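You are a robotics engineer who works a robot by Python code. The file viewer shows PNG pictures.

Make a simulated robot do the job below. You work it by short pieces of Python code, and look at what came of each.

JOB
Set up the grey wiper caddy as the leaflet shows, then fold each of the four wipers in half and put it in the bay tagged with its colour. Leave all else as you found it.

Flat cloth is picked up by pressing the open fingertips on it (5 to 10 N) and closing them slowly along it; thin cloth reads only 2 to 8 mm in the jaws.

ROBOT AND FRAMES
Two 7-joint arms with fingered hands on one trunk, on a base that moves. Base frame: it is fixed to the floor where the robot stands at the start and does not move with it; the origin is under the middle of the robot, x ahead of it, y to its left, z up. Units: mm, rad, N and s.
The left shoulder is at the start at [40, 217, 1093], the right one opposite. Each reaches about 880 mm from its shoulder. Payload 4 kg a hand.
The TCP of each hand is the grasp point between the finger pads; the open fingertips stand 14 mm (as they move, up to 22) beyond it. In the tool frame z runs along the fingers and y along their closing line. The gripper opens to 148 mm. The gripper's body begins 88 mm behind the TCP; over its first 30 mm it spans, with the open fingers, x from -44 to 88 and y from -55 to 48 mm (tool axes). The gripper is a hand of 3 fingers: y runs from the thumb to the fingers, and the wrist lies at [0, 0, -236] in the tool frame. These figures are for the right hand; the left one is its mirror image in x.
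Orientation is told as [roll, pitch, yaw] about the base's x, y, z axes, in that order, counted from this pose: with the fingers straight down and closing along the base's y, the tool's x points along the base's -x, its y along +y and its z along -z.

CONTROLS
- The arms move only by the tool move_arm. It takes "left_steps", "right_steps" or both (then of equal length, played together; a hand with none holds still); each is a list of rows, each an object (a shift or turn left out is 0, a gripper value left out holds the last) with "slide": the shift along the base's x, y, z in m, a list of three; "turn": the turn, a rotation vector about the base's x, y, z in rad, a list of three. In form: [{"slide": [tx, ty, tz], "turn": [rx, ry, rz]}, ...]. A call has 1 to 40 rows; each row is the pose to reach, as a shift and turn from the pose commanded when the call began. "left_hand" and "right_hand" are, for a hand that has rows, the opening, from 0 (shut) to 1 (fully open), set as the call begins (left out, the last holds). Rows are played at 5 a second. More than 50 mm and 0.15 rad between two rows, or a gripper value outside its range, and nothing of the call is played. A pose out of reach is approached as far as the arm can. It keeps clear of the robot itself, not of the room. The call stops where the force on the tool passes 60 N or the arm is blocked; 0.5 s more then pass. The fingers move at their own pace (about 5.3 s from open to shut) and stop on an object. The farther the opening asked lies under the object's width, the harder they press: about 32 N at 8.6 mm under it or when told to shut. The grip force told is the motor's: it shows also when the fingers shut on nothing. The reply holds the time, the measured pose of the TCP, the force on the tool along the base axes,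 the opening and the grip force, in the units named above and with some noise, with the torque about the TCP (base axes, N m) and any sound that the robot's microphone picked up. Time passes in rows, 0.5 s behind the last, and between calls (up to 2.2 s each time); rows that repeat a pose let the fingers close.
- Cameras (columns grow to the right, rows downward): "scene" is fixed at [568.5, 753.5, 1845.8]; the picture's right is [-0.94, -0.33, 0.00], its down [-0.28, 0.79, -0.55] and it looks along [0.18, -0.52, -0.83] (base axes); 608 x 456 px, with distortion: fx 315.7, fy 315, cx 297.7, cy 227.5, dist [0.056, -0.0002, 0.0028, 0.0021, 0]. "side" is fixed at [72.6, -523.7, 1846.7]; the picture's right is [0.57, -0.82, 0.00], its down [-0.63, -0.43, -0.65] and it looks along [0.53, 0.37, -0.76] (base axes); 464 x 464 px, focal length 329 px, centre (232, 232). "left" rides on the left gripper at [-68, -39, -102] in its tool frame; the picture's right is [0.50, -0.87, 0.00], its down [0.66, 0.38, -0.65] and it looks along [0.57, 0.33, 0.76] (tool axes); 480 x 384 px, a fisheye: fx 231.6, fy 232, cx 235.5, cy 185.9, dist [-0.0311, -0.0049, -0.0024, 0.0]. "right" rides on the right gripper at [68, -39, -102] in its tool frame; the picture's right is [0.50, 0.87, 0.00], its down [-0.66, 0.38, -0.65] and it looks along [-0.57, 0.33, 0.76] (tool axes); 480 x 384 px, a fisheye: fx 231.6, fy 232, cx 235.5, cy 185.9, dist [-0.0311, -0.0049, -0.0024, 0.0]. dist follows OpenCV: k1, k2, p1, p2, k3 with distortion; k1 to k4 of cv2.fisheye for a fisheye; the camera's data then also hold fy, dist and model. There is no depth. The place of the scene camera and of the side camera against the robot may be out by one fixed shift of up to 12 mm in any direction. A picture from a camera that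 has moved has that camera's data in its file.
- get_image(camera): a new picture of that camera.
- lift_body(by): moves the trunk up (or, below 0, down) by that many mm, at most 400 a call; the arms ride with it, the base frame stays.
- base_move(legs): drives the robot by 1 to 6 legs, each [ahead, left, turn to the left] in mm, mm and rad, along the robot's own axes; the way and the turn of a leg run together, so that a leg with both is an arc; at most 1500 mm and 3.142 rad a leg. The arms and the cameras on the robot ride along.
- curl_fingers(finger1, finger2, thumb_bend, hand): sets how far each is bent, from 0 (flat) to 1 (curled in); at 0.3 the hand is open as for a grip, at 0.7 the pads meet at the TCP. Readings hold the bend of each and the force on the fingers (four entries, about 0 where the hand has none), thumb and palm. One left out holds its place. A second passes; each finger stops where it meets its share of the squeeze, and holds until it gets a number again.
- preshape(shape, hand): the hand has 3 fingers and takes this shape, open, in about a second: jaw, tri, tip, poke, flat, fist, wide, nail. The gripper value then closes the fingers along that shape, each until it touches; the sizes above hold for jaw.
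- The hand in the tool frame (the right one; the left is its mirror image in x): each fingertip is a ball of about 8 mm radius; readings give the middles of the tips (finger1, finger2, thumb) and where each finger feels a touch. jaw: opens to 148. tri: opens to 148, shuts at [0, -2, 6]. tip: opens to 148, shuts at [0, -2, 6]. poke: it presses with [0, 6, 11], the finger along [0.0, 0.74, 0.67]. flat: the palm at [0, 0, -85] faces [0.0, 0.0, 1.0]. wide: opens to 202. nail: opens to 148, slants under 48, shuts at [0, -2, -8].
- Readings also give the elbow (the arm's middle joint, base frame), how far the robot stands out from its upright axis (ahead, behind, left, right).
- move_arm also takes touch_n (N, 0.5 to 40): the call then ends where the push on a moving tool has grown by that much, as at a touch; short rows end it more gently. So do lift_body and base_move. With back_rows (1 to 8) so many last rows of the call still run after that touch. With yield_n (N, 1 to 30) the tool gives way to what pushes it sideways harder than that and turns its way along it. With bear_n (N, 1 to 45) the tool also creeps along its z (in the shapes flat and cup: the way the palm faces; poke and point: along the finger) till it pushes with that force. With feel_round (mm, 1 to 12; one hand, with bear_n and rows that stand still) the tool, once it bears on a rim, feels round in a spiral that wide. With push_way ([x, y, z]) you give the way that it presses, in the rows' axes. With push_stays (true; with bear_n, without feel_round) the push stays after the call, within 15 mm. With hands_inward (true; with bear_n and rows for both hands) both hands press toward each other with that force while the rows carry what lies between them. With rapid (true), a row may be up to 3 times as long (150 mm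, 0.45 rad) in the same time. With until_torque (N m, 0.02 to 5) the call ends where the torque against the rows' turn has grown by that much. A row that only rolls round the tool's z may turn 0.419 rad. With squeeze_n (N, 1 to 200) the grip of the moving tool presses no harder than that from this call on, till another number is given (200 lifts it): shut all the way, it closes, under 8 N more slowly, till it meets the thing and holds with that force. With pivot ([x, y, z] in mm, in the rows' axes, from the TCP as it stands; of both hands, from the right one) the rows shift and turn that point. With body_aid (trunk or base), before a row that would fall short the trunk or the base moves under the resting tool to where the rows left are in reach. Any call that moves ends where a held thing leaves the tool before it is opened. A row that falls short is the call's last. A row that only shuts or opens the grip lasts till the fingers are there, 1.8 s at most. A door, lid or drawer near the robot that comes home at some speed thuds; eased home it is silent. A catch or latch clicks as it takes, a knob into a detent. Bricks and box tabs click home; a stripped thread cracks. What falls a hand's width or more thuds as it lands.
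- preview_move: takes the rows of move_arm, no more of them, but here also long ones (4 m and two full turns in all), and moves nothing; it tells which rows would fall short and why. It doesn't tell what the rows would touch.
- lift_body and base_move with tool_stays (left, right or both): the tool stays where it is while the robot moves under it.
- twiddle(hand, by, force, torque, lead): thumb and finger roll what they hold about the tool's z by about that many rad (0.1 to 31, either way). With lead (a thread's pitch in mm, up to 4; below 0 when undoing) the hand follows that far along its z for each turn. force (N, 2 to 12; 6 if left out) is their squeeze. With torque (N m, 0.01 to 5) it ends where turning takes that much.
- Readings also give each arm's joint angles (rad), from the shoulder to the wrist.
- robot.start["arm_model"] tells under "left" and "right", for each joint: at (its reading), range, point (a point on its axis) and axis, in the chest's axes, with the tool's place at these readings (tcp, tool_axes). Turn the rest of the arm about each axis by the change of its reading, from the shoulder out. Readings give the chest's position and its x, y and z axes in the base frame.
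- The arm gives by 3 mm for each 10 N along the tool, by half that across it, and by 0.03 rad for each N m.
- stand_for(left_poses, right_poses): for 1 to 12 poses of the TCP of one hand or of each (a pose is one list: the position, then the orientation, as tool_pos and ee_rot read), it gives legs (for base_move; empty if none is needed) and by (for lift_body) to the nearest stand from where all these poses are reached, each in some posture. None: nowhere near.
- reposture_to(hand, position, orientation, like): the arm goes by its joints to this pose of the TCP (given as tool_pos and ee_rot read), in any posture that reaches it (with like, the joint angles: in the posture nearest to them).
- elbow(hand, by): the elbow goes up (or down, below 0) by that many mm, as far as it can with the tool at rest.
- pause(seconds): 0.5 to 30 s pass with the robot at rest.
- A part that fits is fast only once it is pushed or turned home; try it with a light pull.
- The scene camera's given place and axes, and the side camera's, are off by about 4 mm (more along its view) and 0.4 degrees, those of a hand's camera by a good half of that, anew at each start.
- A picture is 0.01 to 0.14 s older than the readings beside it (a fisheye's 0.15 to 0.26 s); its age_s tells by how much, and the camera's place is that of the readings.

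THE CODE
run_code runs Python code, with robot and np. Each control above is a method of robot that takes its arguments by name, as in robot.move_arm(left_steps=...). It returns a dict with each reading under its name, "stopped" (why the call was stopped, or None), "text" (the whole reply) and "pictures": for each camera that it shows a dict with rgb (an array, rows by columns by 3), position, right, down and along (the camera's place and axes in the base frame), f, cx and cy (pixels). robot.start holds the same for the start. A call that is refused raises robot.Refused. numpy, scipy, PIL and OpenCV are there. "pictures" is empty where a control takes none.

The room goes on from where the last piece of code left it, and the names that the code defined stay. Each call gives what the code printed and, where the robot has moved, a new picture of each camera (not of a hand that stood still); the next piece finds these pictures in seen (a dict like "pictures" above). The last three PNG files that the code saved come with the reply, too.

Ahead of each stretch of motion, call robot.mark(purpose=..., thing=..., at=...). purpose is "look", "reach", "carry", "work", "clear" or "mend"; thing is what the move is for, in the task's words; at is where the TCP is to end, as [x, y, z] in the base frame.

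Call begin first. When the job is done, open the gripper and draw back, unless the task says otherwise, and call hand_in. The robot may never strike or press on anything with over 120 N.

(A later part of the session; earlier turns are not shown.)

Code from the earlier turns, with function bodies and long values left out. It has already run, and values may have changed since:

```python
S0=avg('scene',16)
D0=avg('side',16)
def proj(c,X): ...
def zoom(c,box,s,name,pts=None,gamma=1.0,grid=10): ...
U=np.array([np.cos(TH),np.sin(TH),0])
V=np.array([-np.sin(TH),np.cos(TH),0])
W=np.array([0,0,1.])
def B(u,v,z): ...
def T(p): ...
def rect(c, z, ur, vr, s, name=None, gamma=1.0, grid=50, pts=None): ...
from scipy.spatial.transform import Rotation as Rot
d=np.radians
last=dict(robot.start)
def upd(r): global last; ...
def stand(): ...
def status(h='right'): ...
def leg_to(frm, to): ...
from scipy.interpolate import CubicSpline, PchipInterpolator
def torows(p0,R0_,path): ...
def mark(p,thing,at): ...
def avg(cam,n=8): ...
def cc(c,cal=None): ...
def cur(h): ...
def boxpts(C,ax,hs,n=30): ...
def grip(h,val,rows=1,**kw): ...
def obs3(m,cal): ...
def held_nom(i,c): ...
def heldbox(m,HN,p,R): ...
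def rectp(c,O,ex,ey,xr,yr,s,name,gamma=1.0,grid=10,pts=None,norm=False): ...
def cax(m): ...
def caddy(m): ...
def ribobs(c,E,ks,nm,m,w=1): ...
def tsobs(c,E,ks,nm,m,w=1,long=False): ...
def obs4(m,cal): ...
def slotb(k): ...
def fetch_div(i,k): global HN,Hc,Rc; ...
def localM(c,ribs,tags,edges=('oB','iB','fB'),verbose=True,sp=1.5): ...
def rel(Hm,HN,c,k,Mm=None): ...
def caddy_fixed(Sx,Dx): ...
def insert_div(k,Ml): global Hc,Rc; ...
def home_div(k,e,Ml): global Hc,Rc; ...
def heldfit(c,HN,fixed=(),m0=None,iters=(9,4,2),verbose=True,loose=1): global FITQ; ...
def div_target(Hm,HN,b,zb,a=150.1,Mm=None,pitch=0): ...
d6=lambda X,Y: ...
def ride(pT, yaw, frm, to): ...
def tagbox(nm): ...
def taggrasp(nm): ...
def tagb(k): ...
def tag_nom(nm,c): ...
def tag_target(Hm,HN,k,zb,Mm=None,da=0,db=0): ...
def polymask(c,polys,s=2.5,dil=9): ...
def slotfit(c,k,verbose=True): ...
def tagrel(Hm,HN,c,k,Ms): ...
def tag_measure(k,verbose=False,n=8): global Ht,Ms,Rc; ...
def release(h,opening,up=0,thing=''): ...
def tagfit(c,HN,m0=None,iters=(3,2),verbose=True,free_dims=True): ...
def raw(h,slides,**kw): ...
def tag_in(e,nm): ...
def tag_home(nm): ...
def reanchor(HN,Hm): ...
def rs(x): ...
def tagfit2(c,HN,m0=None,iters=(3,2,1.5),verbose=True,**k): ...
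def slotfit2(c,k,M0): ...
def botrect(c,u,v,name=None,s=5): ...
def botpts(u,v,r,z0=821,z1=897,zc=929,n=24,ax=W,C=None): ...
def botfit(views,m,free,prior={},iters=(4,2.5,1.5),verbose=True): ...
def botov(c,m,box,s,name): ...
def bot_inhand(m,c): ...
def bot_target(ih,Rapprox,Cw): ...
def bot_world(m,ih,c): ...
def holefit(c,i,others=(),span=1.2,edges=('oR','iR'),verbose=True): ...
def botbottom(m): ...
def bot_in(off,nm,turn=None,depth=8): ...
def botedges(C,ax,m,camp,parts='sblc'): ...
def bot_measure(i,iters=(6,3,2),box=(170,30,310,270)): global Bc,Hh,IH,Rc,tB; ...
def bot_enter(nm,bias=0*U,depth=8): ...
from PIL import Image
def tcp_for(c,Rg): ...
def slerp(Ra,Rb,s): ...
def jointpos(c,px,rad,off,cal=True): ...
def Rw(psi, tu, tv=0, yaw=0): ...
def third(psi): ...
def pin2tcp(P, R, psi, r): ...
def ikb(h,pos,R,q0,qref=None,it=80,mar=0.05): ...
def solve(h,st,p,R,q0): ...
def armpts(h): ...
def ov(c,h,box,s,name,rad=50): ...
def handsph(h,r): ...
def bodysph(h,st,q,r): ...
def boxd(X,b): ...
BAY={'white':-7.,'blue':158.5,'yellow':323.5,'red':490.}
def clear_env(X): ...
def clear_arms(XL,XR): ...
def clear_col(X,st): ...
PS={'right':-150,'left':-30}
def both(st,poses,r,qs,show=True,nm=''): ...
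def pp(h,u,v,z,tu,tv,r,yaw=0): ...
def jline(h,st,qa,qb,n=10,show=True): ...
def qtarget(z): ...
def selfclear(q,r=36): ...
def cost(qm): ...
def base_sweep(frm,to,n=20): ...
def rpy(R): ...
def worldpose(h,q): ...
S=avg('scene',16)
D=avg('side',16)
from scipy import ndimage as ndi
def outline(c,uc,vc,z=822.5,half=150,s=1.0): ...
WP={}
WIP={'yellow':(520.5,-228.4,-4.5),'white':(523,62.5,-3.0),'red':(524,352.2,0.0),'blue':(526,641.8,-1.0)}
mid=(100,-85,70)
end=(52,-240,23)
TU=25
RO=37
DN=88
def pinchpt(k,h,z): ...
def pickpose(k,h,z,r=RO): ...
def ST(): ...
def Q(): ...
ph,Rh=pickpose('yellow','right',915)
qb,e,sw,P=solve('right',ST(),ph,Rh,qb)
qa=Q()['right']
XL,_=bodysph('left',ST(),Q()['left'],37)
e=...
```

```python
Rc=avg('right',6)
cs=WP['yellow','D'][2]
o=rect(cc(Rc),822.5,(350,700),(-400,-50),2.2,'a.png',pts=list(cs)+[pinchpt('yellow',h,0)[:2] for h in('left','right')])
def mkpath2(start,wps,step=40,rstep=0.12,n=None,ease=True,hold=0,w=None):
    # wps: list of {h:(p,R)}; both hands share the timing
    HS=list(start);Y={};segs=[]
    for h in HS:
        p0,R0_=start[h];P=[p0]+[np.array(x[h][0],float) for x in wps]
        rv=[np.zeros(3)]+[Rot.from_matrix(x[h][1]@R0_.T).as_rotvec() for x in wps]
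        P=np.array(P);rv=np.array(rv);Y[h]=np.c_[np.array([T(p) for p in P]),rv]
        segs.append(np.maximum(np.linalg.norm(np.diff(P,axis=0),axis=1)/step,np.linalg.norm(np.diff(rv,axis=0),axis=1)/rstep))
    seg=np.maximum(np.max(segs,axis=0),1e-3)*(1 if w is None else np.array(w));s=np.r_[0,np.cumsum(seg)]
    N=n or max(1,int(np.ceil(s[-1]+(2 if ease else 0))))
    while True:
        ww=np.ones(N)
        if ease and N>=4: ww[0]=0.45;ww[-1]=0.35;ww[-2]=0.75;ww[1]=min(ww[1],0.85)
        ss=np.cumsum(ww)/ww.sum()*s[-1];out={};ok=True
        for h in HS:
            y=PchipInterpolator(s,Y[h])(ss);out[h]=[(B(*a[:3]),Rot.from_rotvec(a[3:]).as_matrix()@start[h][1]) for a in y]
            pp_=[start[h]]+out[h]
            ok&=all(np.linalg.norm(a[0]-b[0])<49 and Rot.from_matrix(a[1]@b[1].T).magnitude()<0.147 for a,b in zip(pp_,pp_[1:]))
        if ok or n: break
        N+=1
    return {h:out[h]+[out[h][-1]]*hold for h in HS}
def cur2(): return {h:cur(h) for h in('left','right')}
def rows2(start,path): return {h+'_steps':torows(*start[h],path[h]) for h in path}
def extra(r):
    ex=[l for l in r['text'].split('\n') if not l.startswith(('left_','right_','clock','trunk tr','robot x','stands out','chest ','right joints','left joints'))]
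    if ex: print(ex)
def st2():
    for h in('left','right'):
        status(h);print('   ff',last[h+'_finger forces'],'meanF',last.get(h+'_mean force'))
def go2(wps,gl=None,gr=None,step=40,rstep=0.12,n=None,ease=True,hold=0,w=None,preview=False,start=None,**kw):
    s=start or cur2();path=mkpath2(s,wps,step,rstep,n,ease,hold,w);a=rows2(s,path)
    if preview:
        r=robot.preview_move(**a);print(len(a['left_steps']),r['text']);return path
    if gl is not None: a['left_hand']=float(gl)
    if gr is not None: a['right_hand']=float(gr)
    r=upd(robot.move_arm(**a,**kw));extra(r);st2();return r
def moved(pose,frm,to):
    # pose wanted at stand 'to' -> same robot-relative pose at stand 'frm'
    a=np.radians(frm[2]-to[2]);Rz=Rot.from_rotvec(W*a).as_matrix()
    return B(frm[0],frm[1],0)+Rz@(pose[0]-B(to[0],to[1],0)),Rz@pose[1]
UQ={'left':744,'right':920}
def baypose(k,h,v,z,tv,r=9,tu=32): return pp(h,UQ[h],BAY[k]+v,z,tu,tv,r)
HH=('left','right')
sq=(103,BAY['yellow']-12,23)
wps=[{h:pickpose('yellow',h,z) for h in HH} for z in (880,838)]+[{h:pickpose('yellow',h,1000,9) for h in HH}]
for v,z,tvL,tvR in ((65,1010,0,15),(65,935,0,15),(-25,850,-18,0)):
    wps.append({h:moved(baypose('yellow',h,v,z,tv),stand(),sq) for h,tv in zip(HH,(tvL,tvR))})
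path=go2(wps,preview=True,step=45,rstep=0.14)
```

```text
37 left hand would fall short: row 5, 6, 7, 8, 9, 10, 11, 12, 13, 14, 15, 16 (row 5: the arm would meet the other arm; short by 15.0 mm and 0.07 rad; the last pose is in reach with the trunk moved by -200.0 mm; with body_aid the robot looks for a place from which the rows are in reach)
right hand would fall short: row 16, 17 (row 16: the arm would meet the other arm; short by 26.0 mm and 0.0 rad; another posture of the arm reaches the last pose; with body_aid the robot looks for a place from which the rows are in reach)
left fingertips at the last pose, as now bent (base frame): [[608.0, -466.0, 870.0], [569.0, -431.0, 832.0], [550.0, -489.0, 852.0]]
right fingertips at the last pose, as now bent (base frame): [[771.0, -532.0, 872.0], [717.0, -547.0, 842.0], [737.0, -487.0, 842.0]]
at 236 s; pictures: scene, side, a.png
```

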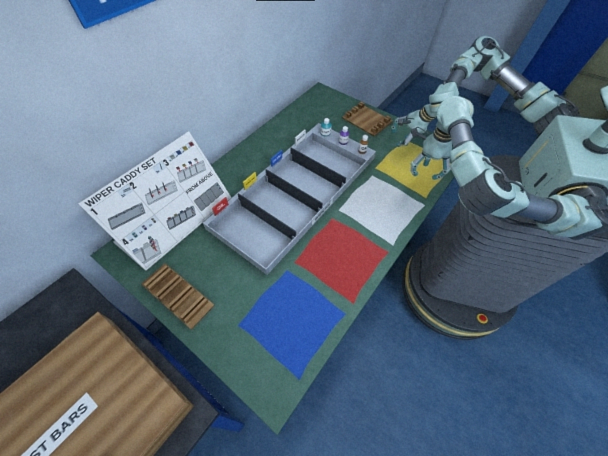

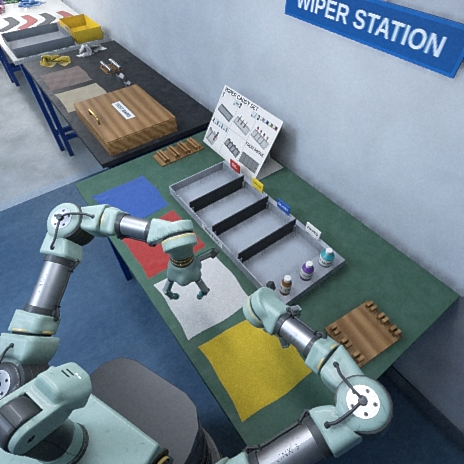

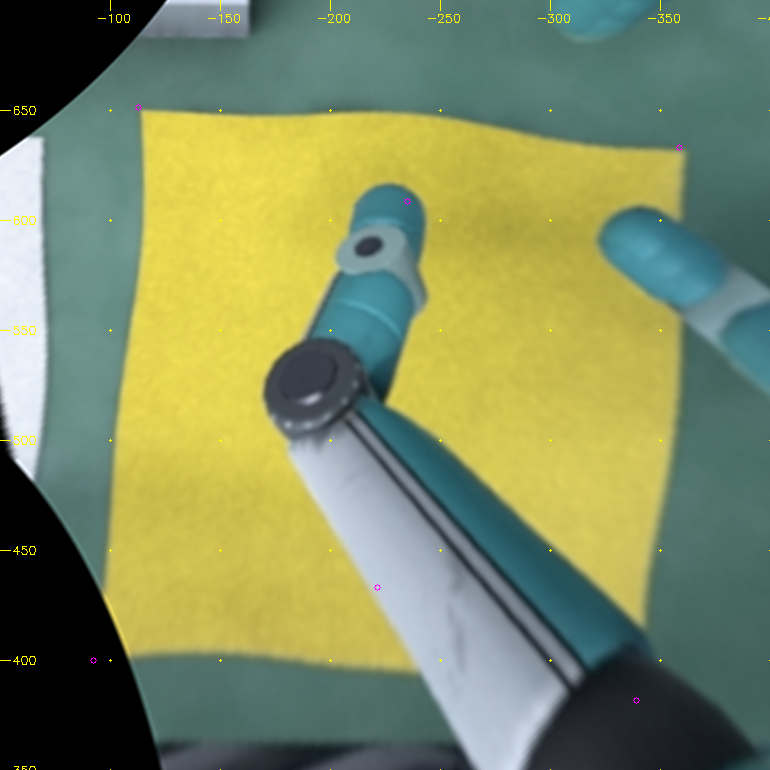

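```python
import re
s0=cur2()
def pick2(k,h,z,dn,tu,r=RO,ps=None):
    u,v,yw=WIP[k];s=dn*(1 if h=='right' else -1);ps=PS[h] if ps is None else ps
    R=Rw(ps,tu,0,yw);return pin2tcp(B(u+s*np.cos(d(yw)),v+s*np.sin(d(yw)),z),R,ps,r),R
def pv(wps,**k):
    path=mkpath2(s0,wps,step=45,rstep=0.14,**k);r=robot.preview_move(**rows2(s0,path))
    t=[l for l in r['text'].split('\n') if 'fingertips' not in l];return len(path['left']),[re.sub(r'; (the last pose|another|with body).*','',l) for l in t]
for dn,tL,tR in ((88,25,25),(88,25,20),(88,25,15),(88,18,18),(95,25,25),(100,25,25),(88,32,20),(88,10,10)):
    wps=[{'left':pick2('yellow','left',z,dn,tL,r),'right':pick2('yellow','right',z,dn,tR,r)} for z,r in ((900,37),(831,37),(831,9),(950,9))]
    print(dn,tL,tR,pv(wps))
```

```text
88 25 25 (21, ['left hand would fall short: row 5, 6, 7, 8, 9, 10, 11, 12, 13, 14, 15, 16, 17 (row 5: the arm would meet the other arm; short by 12.0 mm and 0.052 rad', 'right hand would fall short: row 16 (row 16: the arm would meet the other arm; short by 5.0 mm and 0.0 rad'])
88 25 20 (21, ['every row is in reach'])
88 25 15 (21, ['every row is in reach'])
88 18 18 (20, ['every row is in reach'])
95 25 25 (21, ['left hand would fall short: row 5, 6, 7, 8, 9, 10, 11, 12, 13, 14 (row 5: the arm would meet the other arm; short by 4.0 mm and 0.017 rad'])
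100 25 25 (21, ['every row is in reach'])
88 32 20 (22, ['every row is in reach'])
88 10 10 (20, ['every row is in reach'])
at 236 s; pictures: scene, side
```

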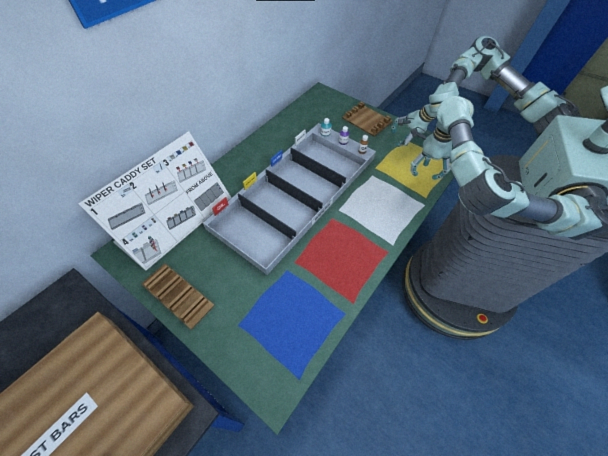

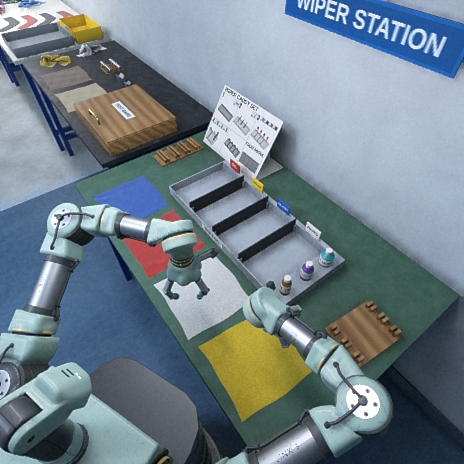

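```python
WIP['yellow']=(520.0,-229.2,-4.5)
PK={'left':(90,30),'right':(88,20)}
def pickpose(k,h,z,r=RO,du=0): 
    return pick2(k,h,z,PK[h][0]+du,PK[h][1],r)
s0=cur2()
wps=[{'left':pickpose('yellow','left',890),'right':pickpose('yellow','right',875)},{h:pickpose('yellow',h,837) for h in HH}]
wps[0]['left']=(wps[0]['left'][0]+18*V,wps[0]['left'][1])
print(pv(wps+[{h:pickpose('yellow',h,828,9) for h in HH},{h:pickpose('yellow',h,1000,9) for h in HH}]))
mark('reach','yellow wiper',pickpose('yellow','right',831)[0])
r=go2(wps,step=36,rstep=0.13,hold=2,w=[1,1.5])
```

```text
(23, ['every row is in reach'])
left t 240.4 T [ 441.9 -224.   851.6] zdir [ 0.49 -0.04 -0.87] ydir [0.5  0.83 0.25] F [ 0.5  0.6 -0.9] tq [-0.08  0.07 -0.1 ] gap 58.8 gf 0.0 stop None
   q [ 1.76 -0.12 -1.85  2.13 -2.58  1.61 -0.68] elb [ 355.   47. 1153.] tips [[-31.6, 18.2, 5.7], [32.2, 17.9, 6.4], [0.1, -37.4, 5.6]] stand [  48.3 -241.8   22.7] chestz 1093.4
   ff [0.0, 0.0, 0.0, 0.0, 0.1, 0.0] meanF [0.45, 0.57, -0.78]
right t 240.4 T [ 623.5 -238.4  848.4] zdir [ 0.34 -0.02 -0.94] ydir [ 0.4  -0.9   0.17] F [ 0.   0.2 -0.4] tq [-0.03 -0.02  0.02] gap 58.1 gf 0.1 stop None
   q [ 1.76  0.69 -1.91  1.96 -2.37  1.64 -0.8 ] elb [ 523. -506. 1141.] tips [[31.4, 18.1, 5.4], [-31.8, 18.3, 5.8], [0.0, -37.0, 6.3]] stand [  48.3 -241.8   22.7] chestz 1093.4
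   ff [0.1, 0.0, 0.0, 0.0, 0.1, 0.0] meanF [0.0, 0.21, -0.55]
at 240 s; pictures: scene, right, left, side
```

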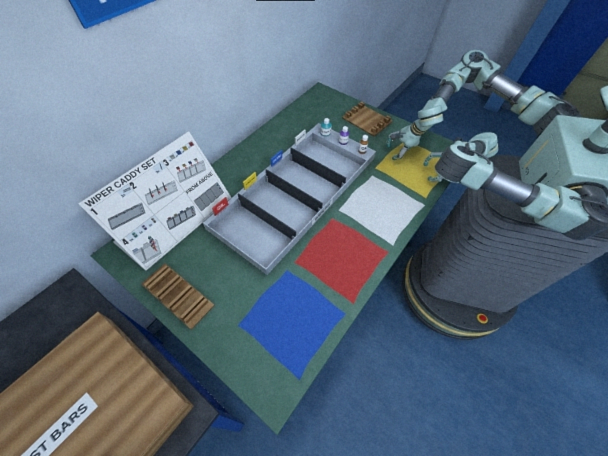

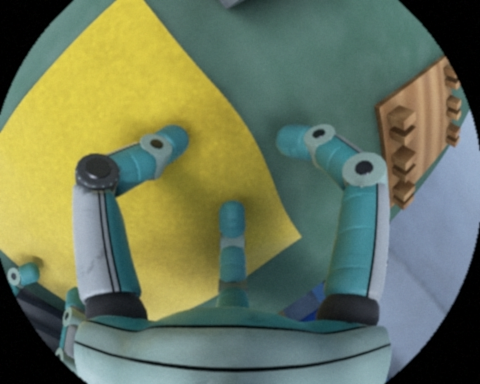

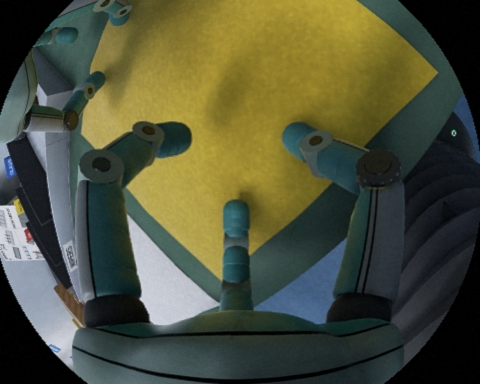

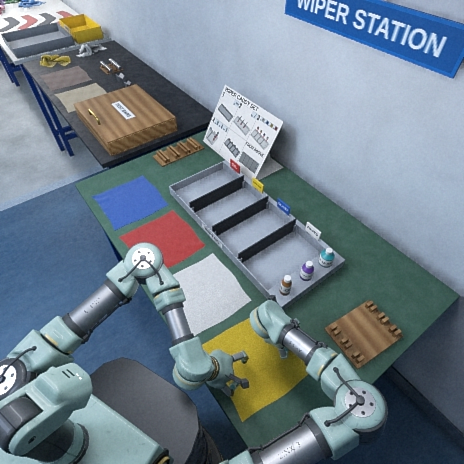

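```python
def tipsT(h):
    p,R=cur(h);return np.array([T(p+R@np.array(t)) for t in last[h+'_fingertips']]).round(1)
for h in HH: print(h,tipsT(h).tolist())
still=lambda n:[{'slide':[0,0,0]}]*n
mark('reach','yellow wiper',pickpose('yellow','right',831)[0])
r=upd(robot.move_arm(left_steps=still(7),right_steps=still(7),bear_n=7,push_way=[0,0,-1]));extra(r);st2()
for h in HH: print(h,tipsT(h).tolist(),last.get(h+'_touch'))
```

```text
left [[476.3, -226.7, 864.8], [431.2, -191.5, 836.6], [425.9, -255.2, 837.5]]
right [[659.3, -241.1, 855.7], [605.9, -268.9, 836.5], [610.6, -205.3, 836.2]]
left t 242.5 T [ 441.5 -224.7  845.5] zdir [ 0.5  -0.04 -0.86] ydir [0.5  0.83 0.25] F [-0.4  1.5  8.7] tq [-0.2   0.25 -0.15] gap 57.7 gf 0.1 stop None
   q [ 1.75 -0.12 -1.87  2.13 -2.6   1.6  -0.67] elb [ 356.   46. 1148.] tips [[-31.6, 18.2, 5.7], [30.9, 19.0, 5.6], [-0.6, -36.8, 6.5]] stand [  48.3 -241.8   22.7] chestz 1093.4
   ff [0.0, 1.7, 0.1, 0.0, 6.6, 0.1] meanF [0.52, 0.46, 5.18]
right t 242.5 T [ 622.9 -238.3  841.6] zdir [ 0.34 -0.02 -0.94] ydir [ 0.4  -0.9   0.17] F [-1.3 -1.1  7.3] tq [0.02 0.11 0.  ] gap 58.1 gf 0.1 stop None
   q [ 1.75  0.69 -1.91  1.95 -2.37  1.63 -0.79] elb [ 524. -504. 1136.] tips [[31.4, 18.1, 5.4], [-31.8, 18.3, 5.8], [0.3, -36.4, 6.5]] stand [  48.3 -241.8   22.7] chestz 1093.4
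   ff [0.1, 3.3, 0.1, 0.1, 3.7, 0.1] meanF [-0.69, -0.17, 4.5]
left [[475.8, -227.3, 858.9], [431.9, -192.0, 831.9], [426.9, -255.8, 831.1]] [None, [34.1, 14.7, 14.9], [4.5, -39.3, 13.9]]
right [[658.7, -241.0, 848.9], [605.2, -268.8, 829.8], [610.7, -205.6, 829.5]] [None, [-34.2, 14.6, 15.2], [-5.0, -39.2, 13.6]]
at 242 s; pictures: scene, right, left, side
```

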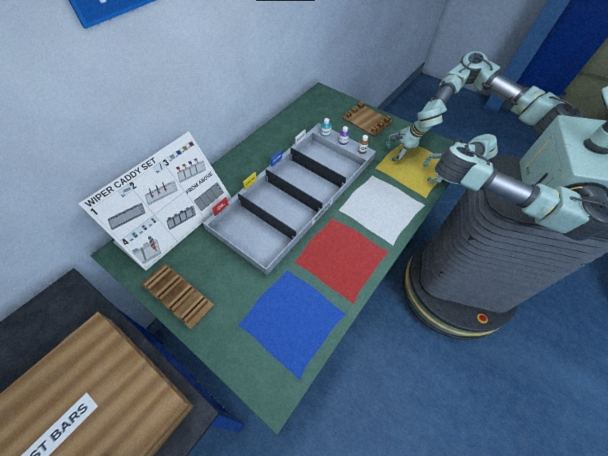

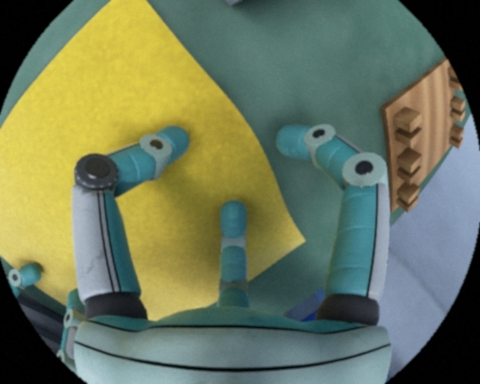

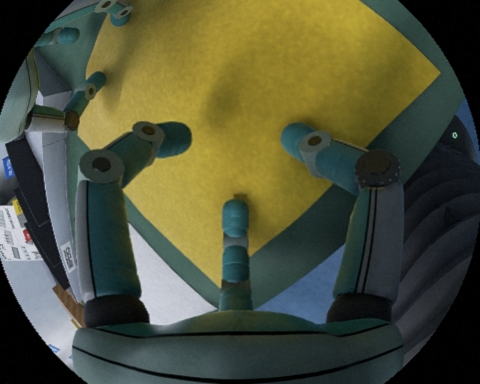

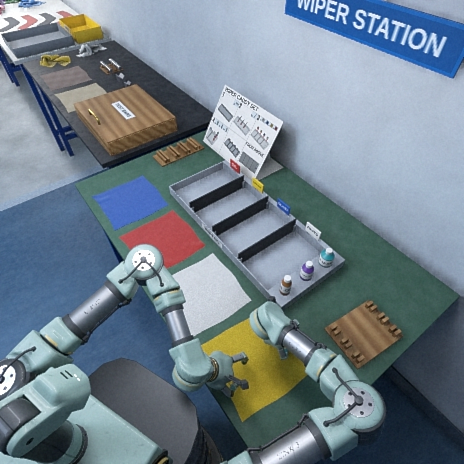

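```python
def closerows(h,r0=RO,r1=9.5,roll=0.0,extra_dn=0.0,n=13,lead=0.4):
    p,R=cur(h);e=R@third(PS[h]);rows=[]
    for i in range(1,n+1):
        dr=min(r0-r1,2.8*(i+lead));f=dr/(r0-r1)
        sl=-0.5*dr*e-extra_dn*f*W
        rows.append({'slide':[float(x)/1000 for x in sl],'turn':[float(x) for x in U*roll*min(1,i/2)]})
    return rows
mark('work','yellow wiper',pickpose('yellow','right',831,9)[0])
r=upd(robot.move_arm(left_steps=closerows('left',roll=-0.010,extra_dn=-0.5),right_steps=closerows('right'),left_hand=0.0,right_hand=0.0));extra(r);st2()
for h in HH: print(h,tipsT(h).tolist(),last.get(h+'_touch'))
def handpics():
    a=avg('left',4);b=avg('right',4)
    im=np.hstack([a.get('fl',a['rgb']),b.get('fl',b['rgb'])]).clip(0,255).astype(np.uint8)
    Image.fromarray(im).resize((1728,691),Image.LANCZOS).save('h.png')
def look(P,half=45,s=9):
    S=avg('scene',8);D=avg('side',8)
    for c,nm in((S,'s.png'),(D,'d.png')):
        x,y=proj(cc(c),np.array([P]))[0];x=int(x);y=int(y)
        zoom(c,(x-half-10,y-half,x+half+10,y+half),s,nm,grid=0)
    return S,D
handpics();S,D=look(B(520,-229,850),55,8)
```

```text
left t 245.7 T [ 428.9 -223.3  838.6] zdir [ 0.5  -0.05 -0.86] ydir [0.5  0.83 0.25] F [-1.5  0.6  5.2] tq [-0.11  0.17 -0.13] gap 0.0 gf 31.8 stop None
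   q [ 1.74 -0.12 -1.89  2.17 -2.63  1.62 -0.63] elb [ 357.   45. 1144.] tips [[-5.3, 3.0, 8.7], [4.3, 3.9, 7.7], [-0.2, -4.0, 7.1]] stand [  48.3 -241.8   22.7] chestz 1093.4
   ff [0.0, 0.0, 0.0, 0.0, 0.0, 0.0] meanF [-1.28, -0.18, 6.96]
right t 245.7 T [ 609.9 -236.6  838.2] zdir [ 0.35 -0.02 -0.94] ydir [ 0.4  -0.9   0.17] F [-1.  -1.   8.8] tq [ 0.11 -0.07  0.07] gap 0.0 gf 32.5 stop None
   q [ 1.74  0.69 -1.92  2.   -2.4   1.65 -0.75] elb [ 525. -503. 1135.] tips [[6.4, 3.0, 6.8], [-5.6, 2.9, 6.4], [0.3, -8.7, 7.3]] stand [  48.3 -241.8   22.7] chestz 1093.4
   ff [0.1, 0.0, 0.1, 0.0, 0.0, 0.0] meanF [-0.26, 1.05, 8.95]
left [[438.5, -224.1, 834.1], [431.6, -218.0, 831.0], [430.6, -227.0, 831.5]] [None, [34.1, 14.7, 14.9], [4.5, -39.3, 13.9]]
right [[618.9, -236.6, 834.3], [608.6, -241.7, 831.0], [609.2, -228.7, 830.0]] [None, [-34.2, 14.6, 15.2], [-5.0, -39.2, 13.6]]
at 246 s; pictures: scene, right, left, side, h.png, s.png, d.png
```

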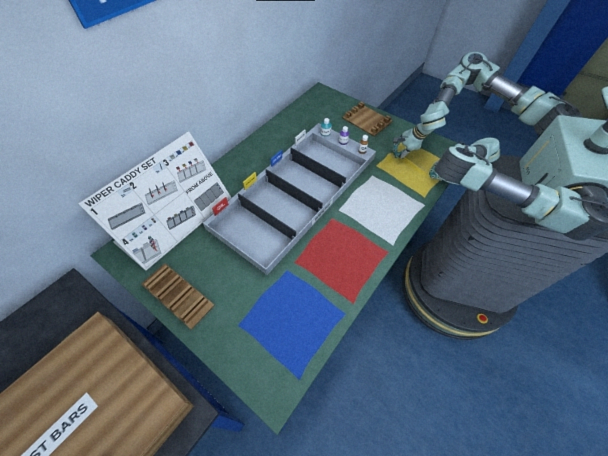

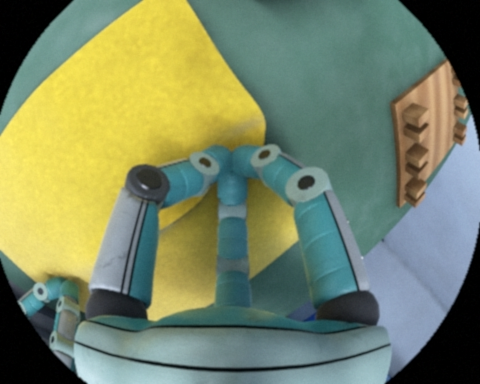

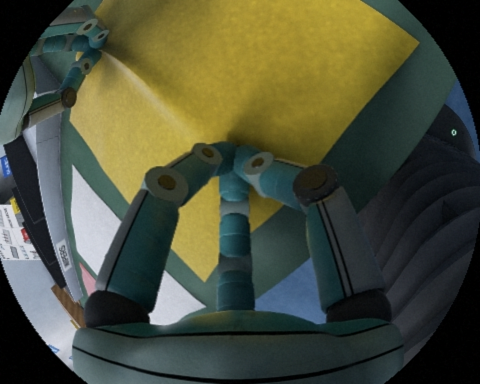

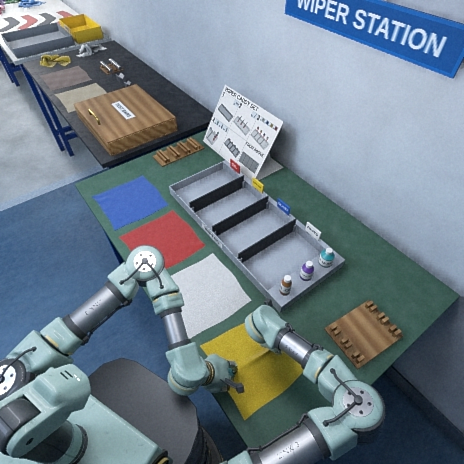

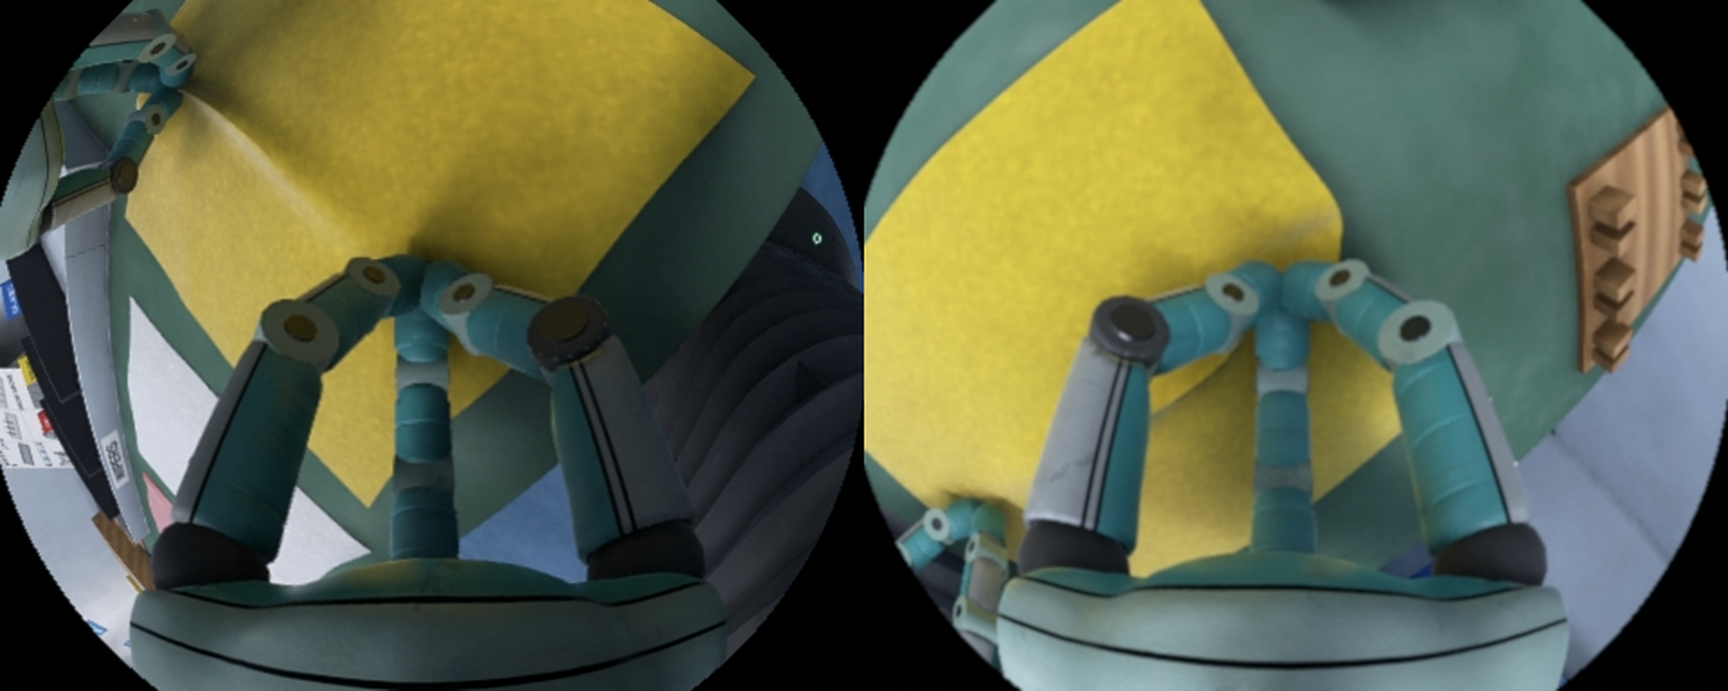

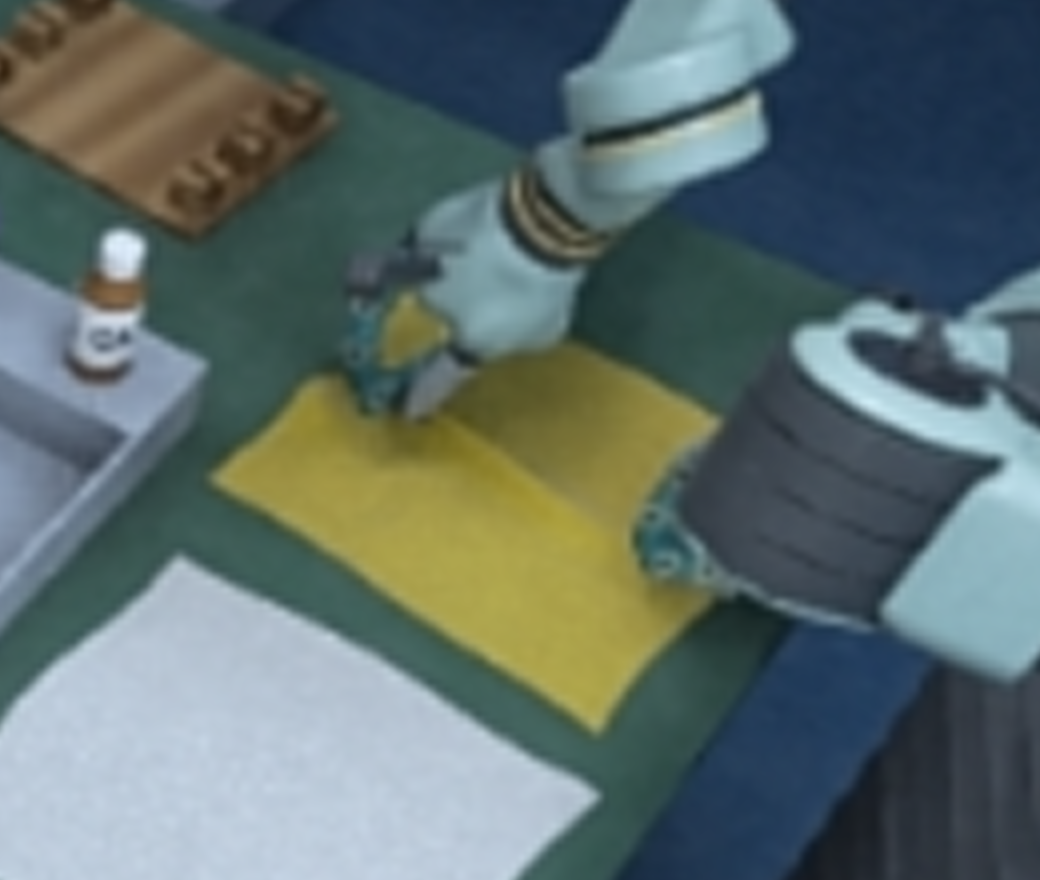

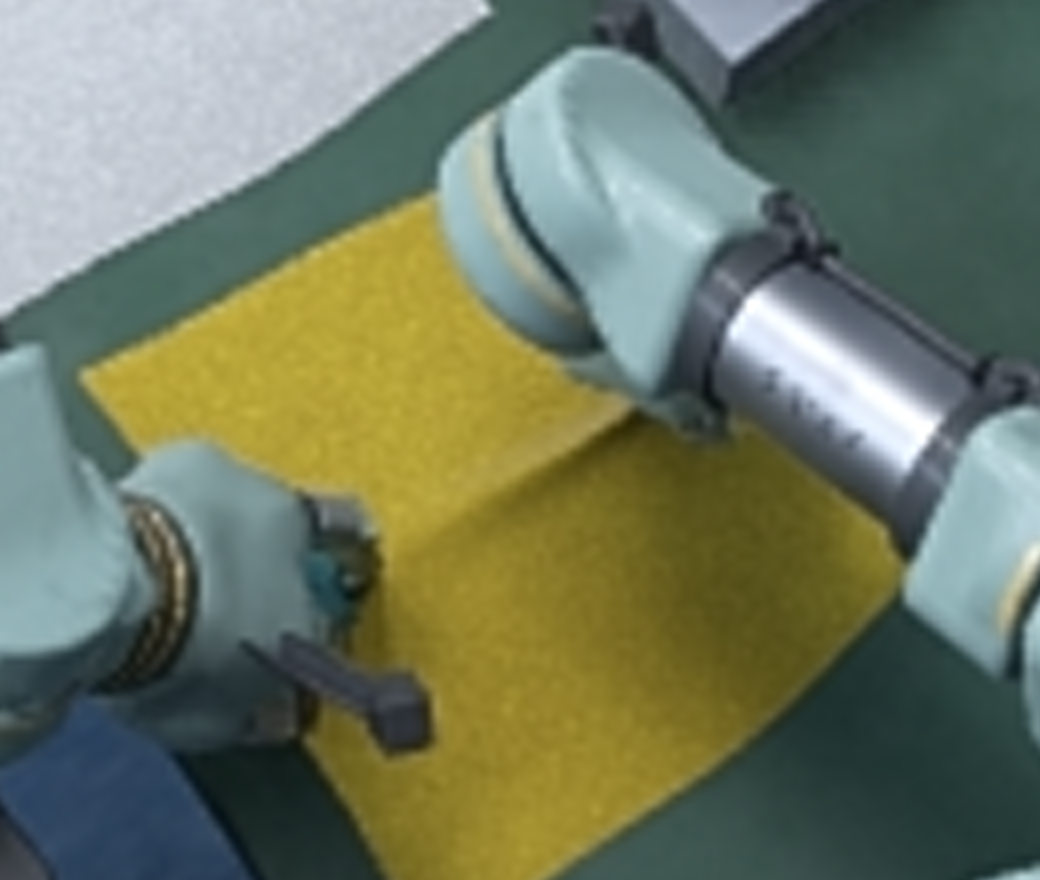

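```python
Rc=avg('right',10);Lc=avg('left',10)
zoom(Rc,(130,80,330,260),5,'a.png',grid=0)
cs=WP['yellow','D'][2]
o1=rect(cc(D),822.5,(350,700),(-400,-50),1.7,None,pts=list(cs));o2=rect(cc(S),822.5,(350,700),(-400,-50),1.7,None,pts=list(cs))
o3=rect(cc(Rc),822.5,(350,700),(-400,-50),1.7,None,pts=list(cs));o4=rect(cc(Lc),822.5,(350,700),(-400,-50),1.7,None,pts=list(cs))
Image.fromarray(np.vstack([np.hstack([o1,o2]),np.hstack([o3,o4])])).save('b.png')
zoom(Lc,(130,80,330,260),5,'c.png',grid=0,gamma=0.7)
print(r['text'])
```

```text
clock: 245.7
left_tool_pos: [337.4, -345.8, 837.0]
left_ee_rot: [0.278, -0.454, -0.988]
left_contact_force: [-1.2, 1.0, 5.2]
left_mean force: [-1.28, -0.18, 6.96]
left_wrist_torque: [-0.05, 0.2, -0.13]
left_finger_gap: 0.0
left_finger_force: 31.8
left_shape: jaw
left_bend: [0.69, 0.7, 0.7]
left_finger forces: [0.0, 0.0, 0.0, 0.0, 0.0, 0.0]
left_fingertips: [[-5.3, 3.0, 8.7], [4.3, 3.9, 7.7], [-0.2, -4.0, 7.1]]
left_joint angles: [1.737, -0.122, -1.887, 2.166, -2.635, 1.621, -0.627]
left_elbow: [353.0, -70.0, 1144.0]
right_tool_pos: [503.0, -418.3, 838.1]
right_ee_rot: [0.176, 0.309, -2.988]
right_contact_force: [-1.3, -0.6, 8.8]
right_mean force: [-0.26, 1.05, 8.95]
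right_wrist_torque: [0.08, -0.1, 0.07]
right_finger_gap: 0.0
right_finger_force: 32.5
right_shape: jaw
right_bend: [0.7, 0.7, 0.7]
right_finger forces: [0.1, 0.0, 0.1, 0.0, 0.0, 0.0]
right_fingertips: [[6.4, 3.0, 6.8], [-5.6, 2.9, 6.4], [0.3, -8.7, 7.3]]
right_joint angles: [1.74, 0.688, -1.916, 1.997, -2.402, 1.646, -0.747]
right_elbow: [339.0, -643.0, 1135.0]
left joints allow a turn about the tool's z of: [1.92, -3.84]
right joints allow a turn about the tool's z of: [4.189, -2.618]
trunk travel left (down, up): [-264.0, 241.0]
robot x, y, heading: [-30.5, -244.7, 0.075]
stands out: [570.0, 280.0, 280.0, 500.0]
chest position: [-27.8, -245.0, 1093.4]
chest axes: [[0.997, 0.0778, -0.0025], [-0.0778, 0.997, 0.0008], [0.0025, -0.0006, 1.0]]
at 246 s; pictures: a.png, b.png, c.png
```

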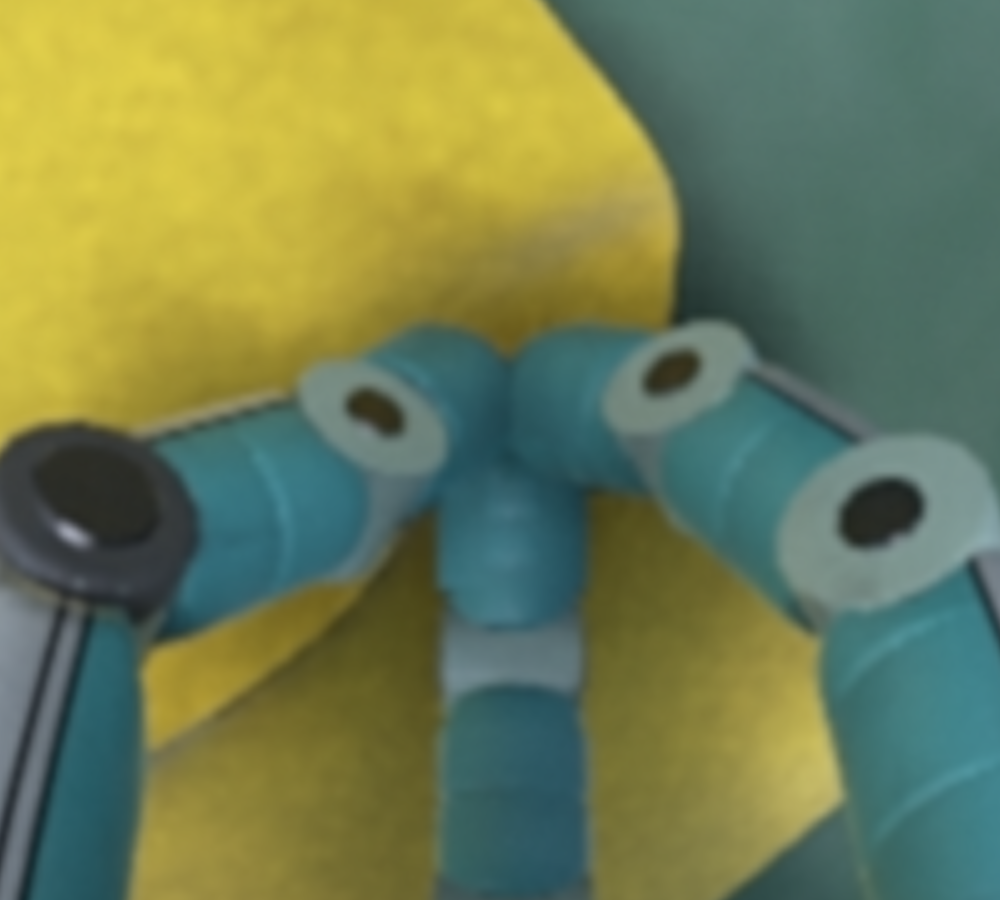

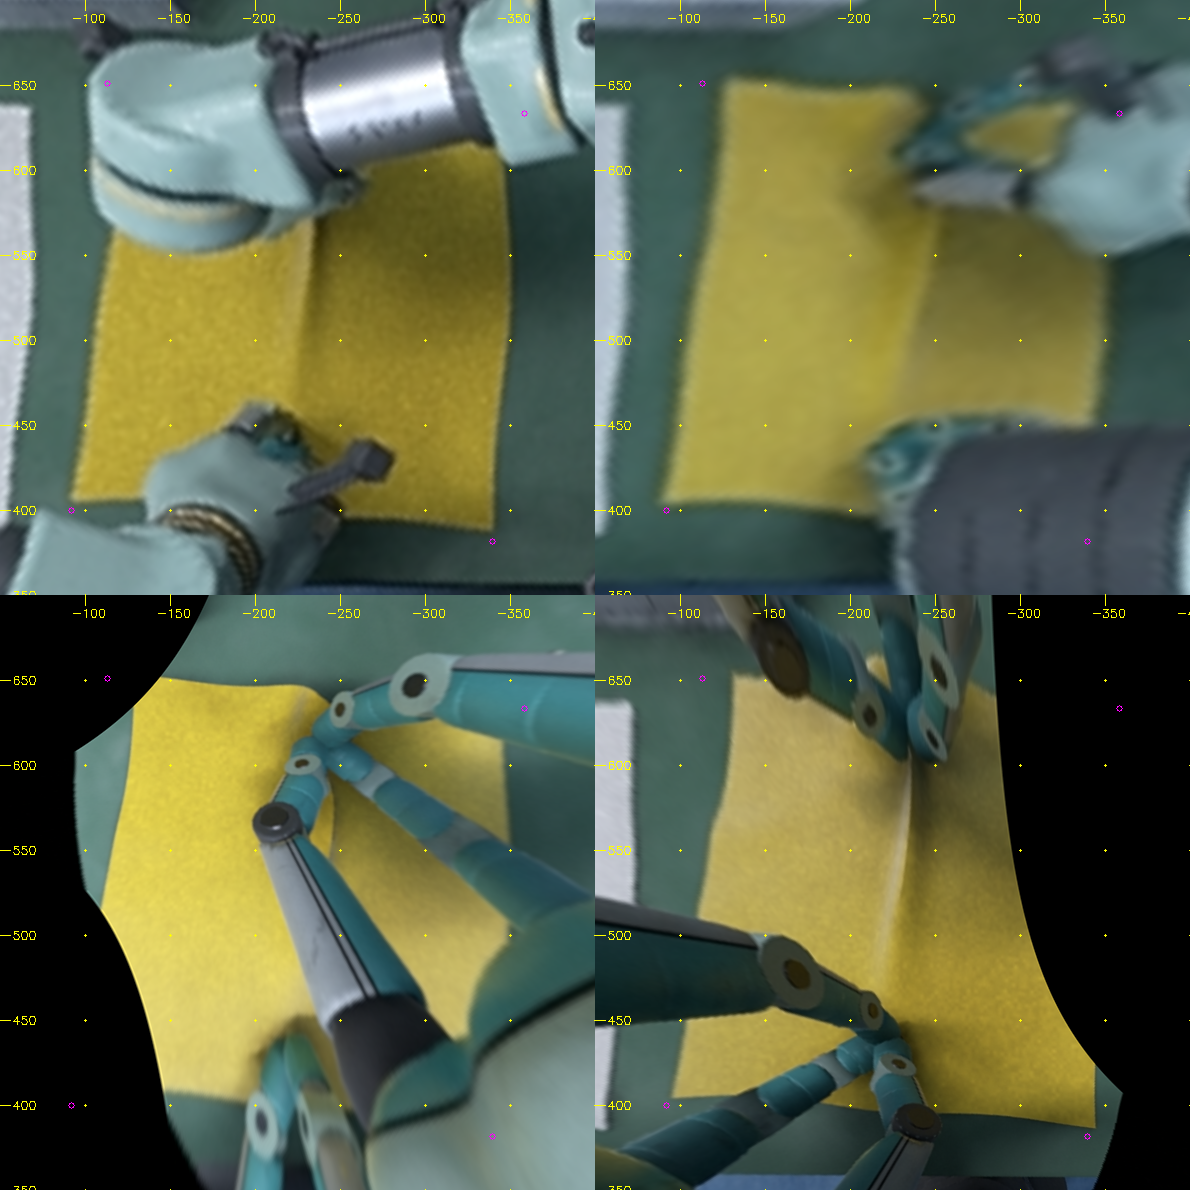

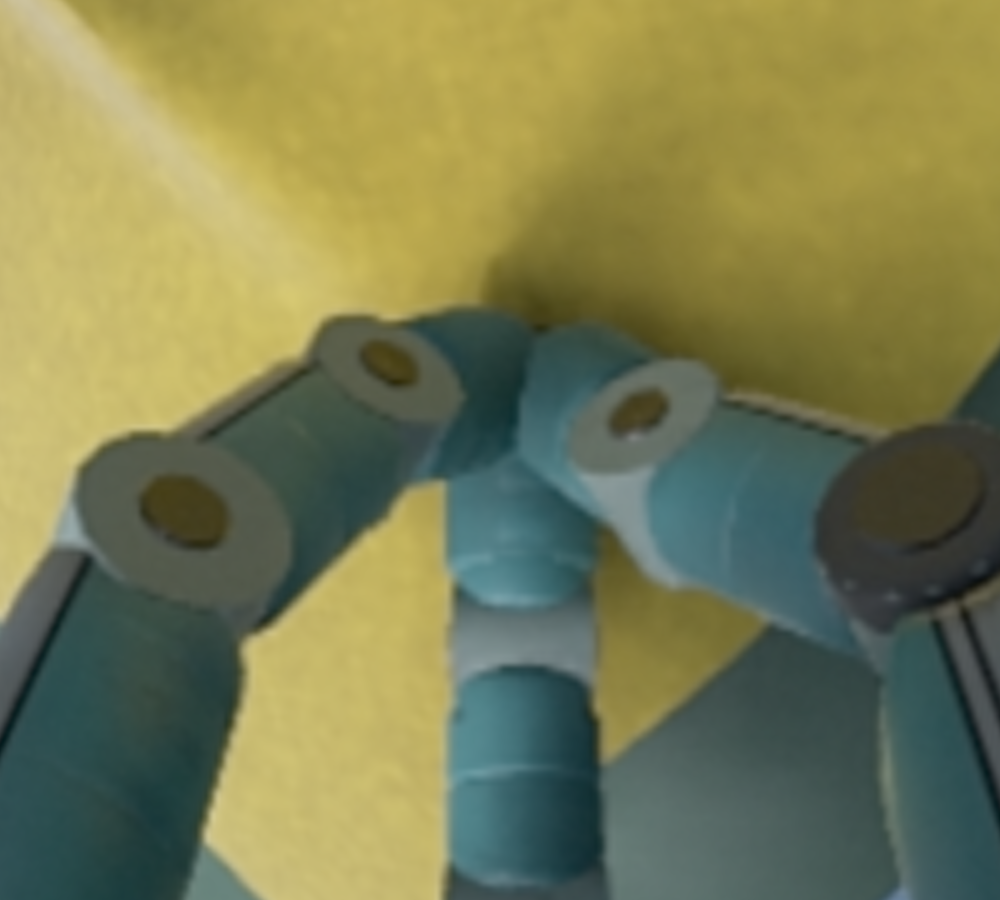

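```python
mark('mend','yellow wiper',cur('right')[0]+22*W)
zs=[5,11,17,22,25,26,26,26]
rows=[{'slide':[0,0,z/1000]} for z in zs]
r=upd(robot.move_arm(left_steps=rows,right_steps=rows,left_hand=96/148));extra(r);st2()
handpics();S,D=look(B(520,-229,850),55,8)
```

```text
left t 247.4 T [ 430.  -223.1  861.8] zdir [ 0.5  -0.04 -0.86] ydir [0.5  0.83 0.25] F [ 0.   0.9 -1.4] tq [-0.15 -0.07 -0.15] gap 97.7 gf 0.1 stop None
   q [ 1.78 -0.11 -1.83  2.18 -2.57  1.63 -0.65] elb [ 353.   47. 1163.] tips [[-47.7, 28.7, 5.5], [48.7, 28.6, 5.9], [0.1, -56.4, 6.1]] stand [  48.3 -241.8   22.7] chestz 1093.4
   ff [0.1, 0.1, 0.0, 0.0, 0.0, 0.1] meanF [0.21, 1.01, -1.33]
right t 247.4 T [ 610.8 -237.3  859.2] zdir [ 0.34 -0.02 -0.94] ydir [ 0.4  -0.9   0.17] F [-0.5 -1.  -1.2] tq [ 0.16 -0.11  0.1 ] gap 0.0 gf 14.4 stop None
   q [ 1.79  0.69 -1.9   2.   -2.36  1.68 -0.78] elb [ 522. -506. 1149.] tips [[6.4, 3.0, 6.8], [-7.6, 2.6, 7.9], [0.3, -8.7, 7.3]] stand [  48.3 -241.8   22.7] chestz 1093.4
   ff [0.0, 0.1, 0.1, 0.0, 0.0, 0.0] meanF [-0.77, -0.74, -0.96]
at 248 s; pictures: scene, right, left, side, h.png, s.png, d.png
```

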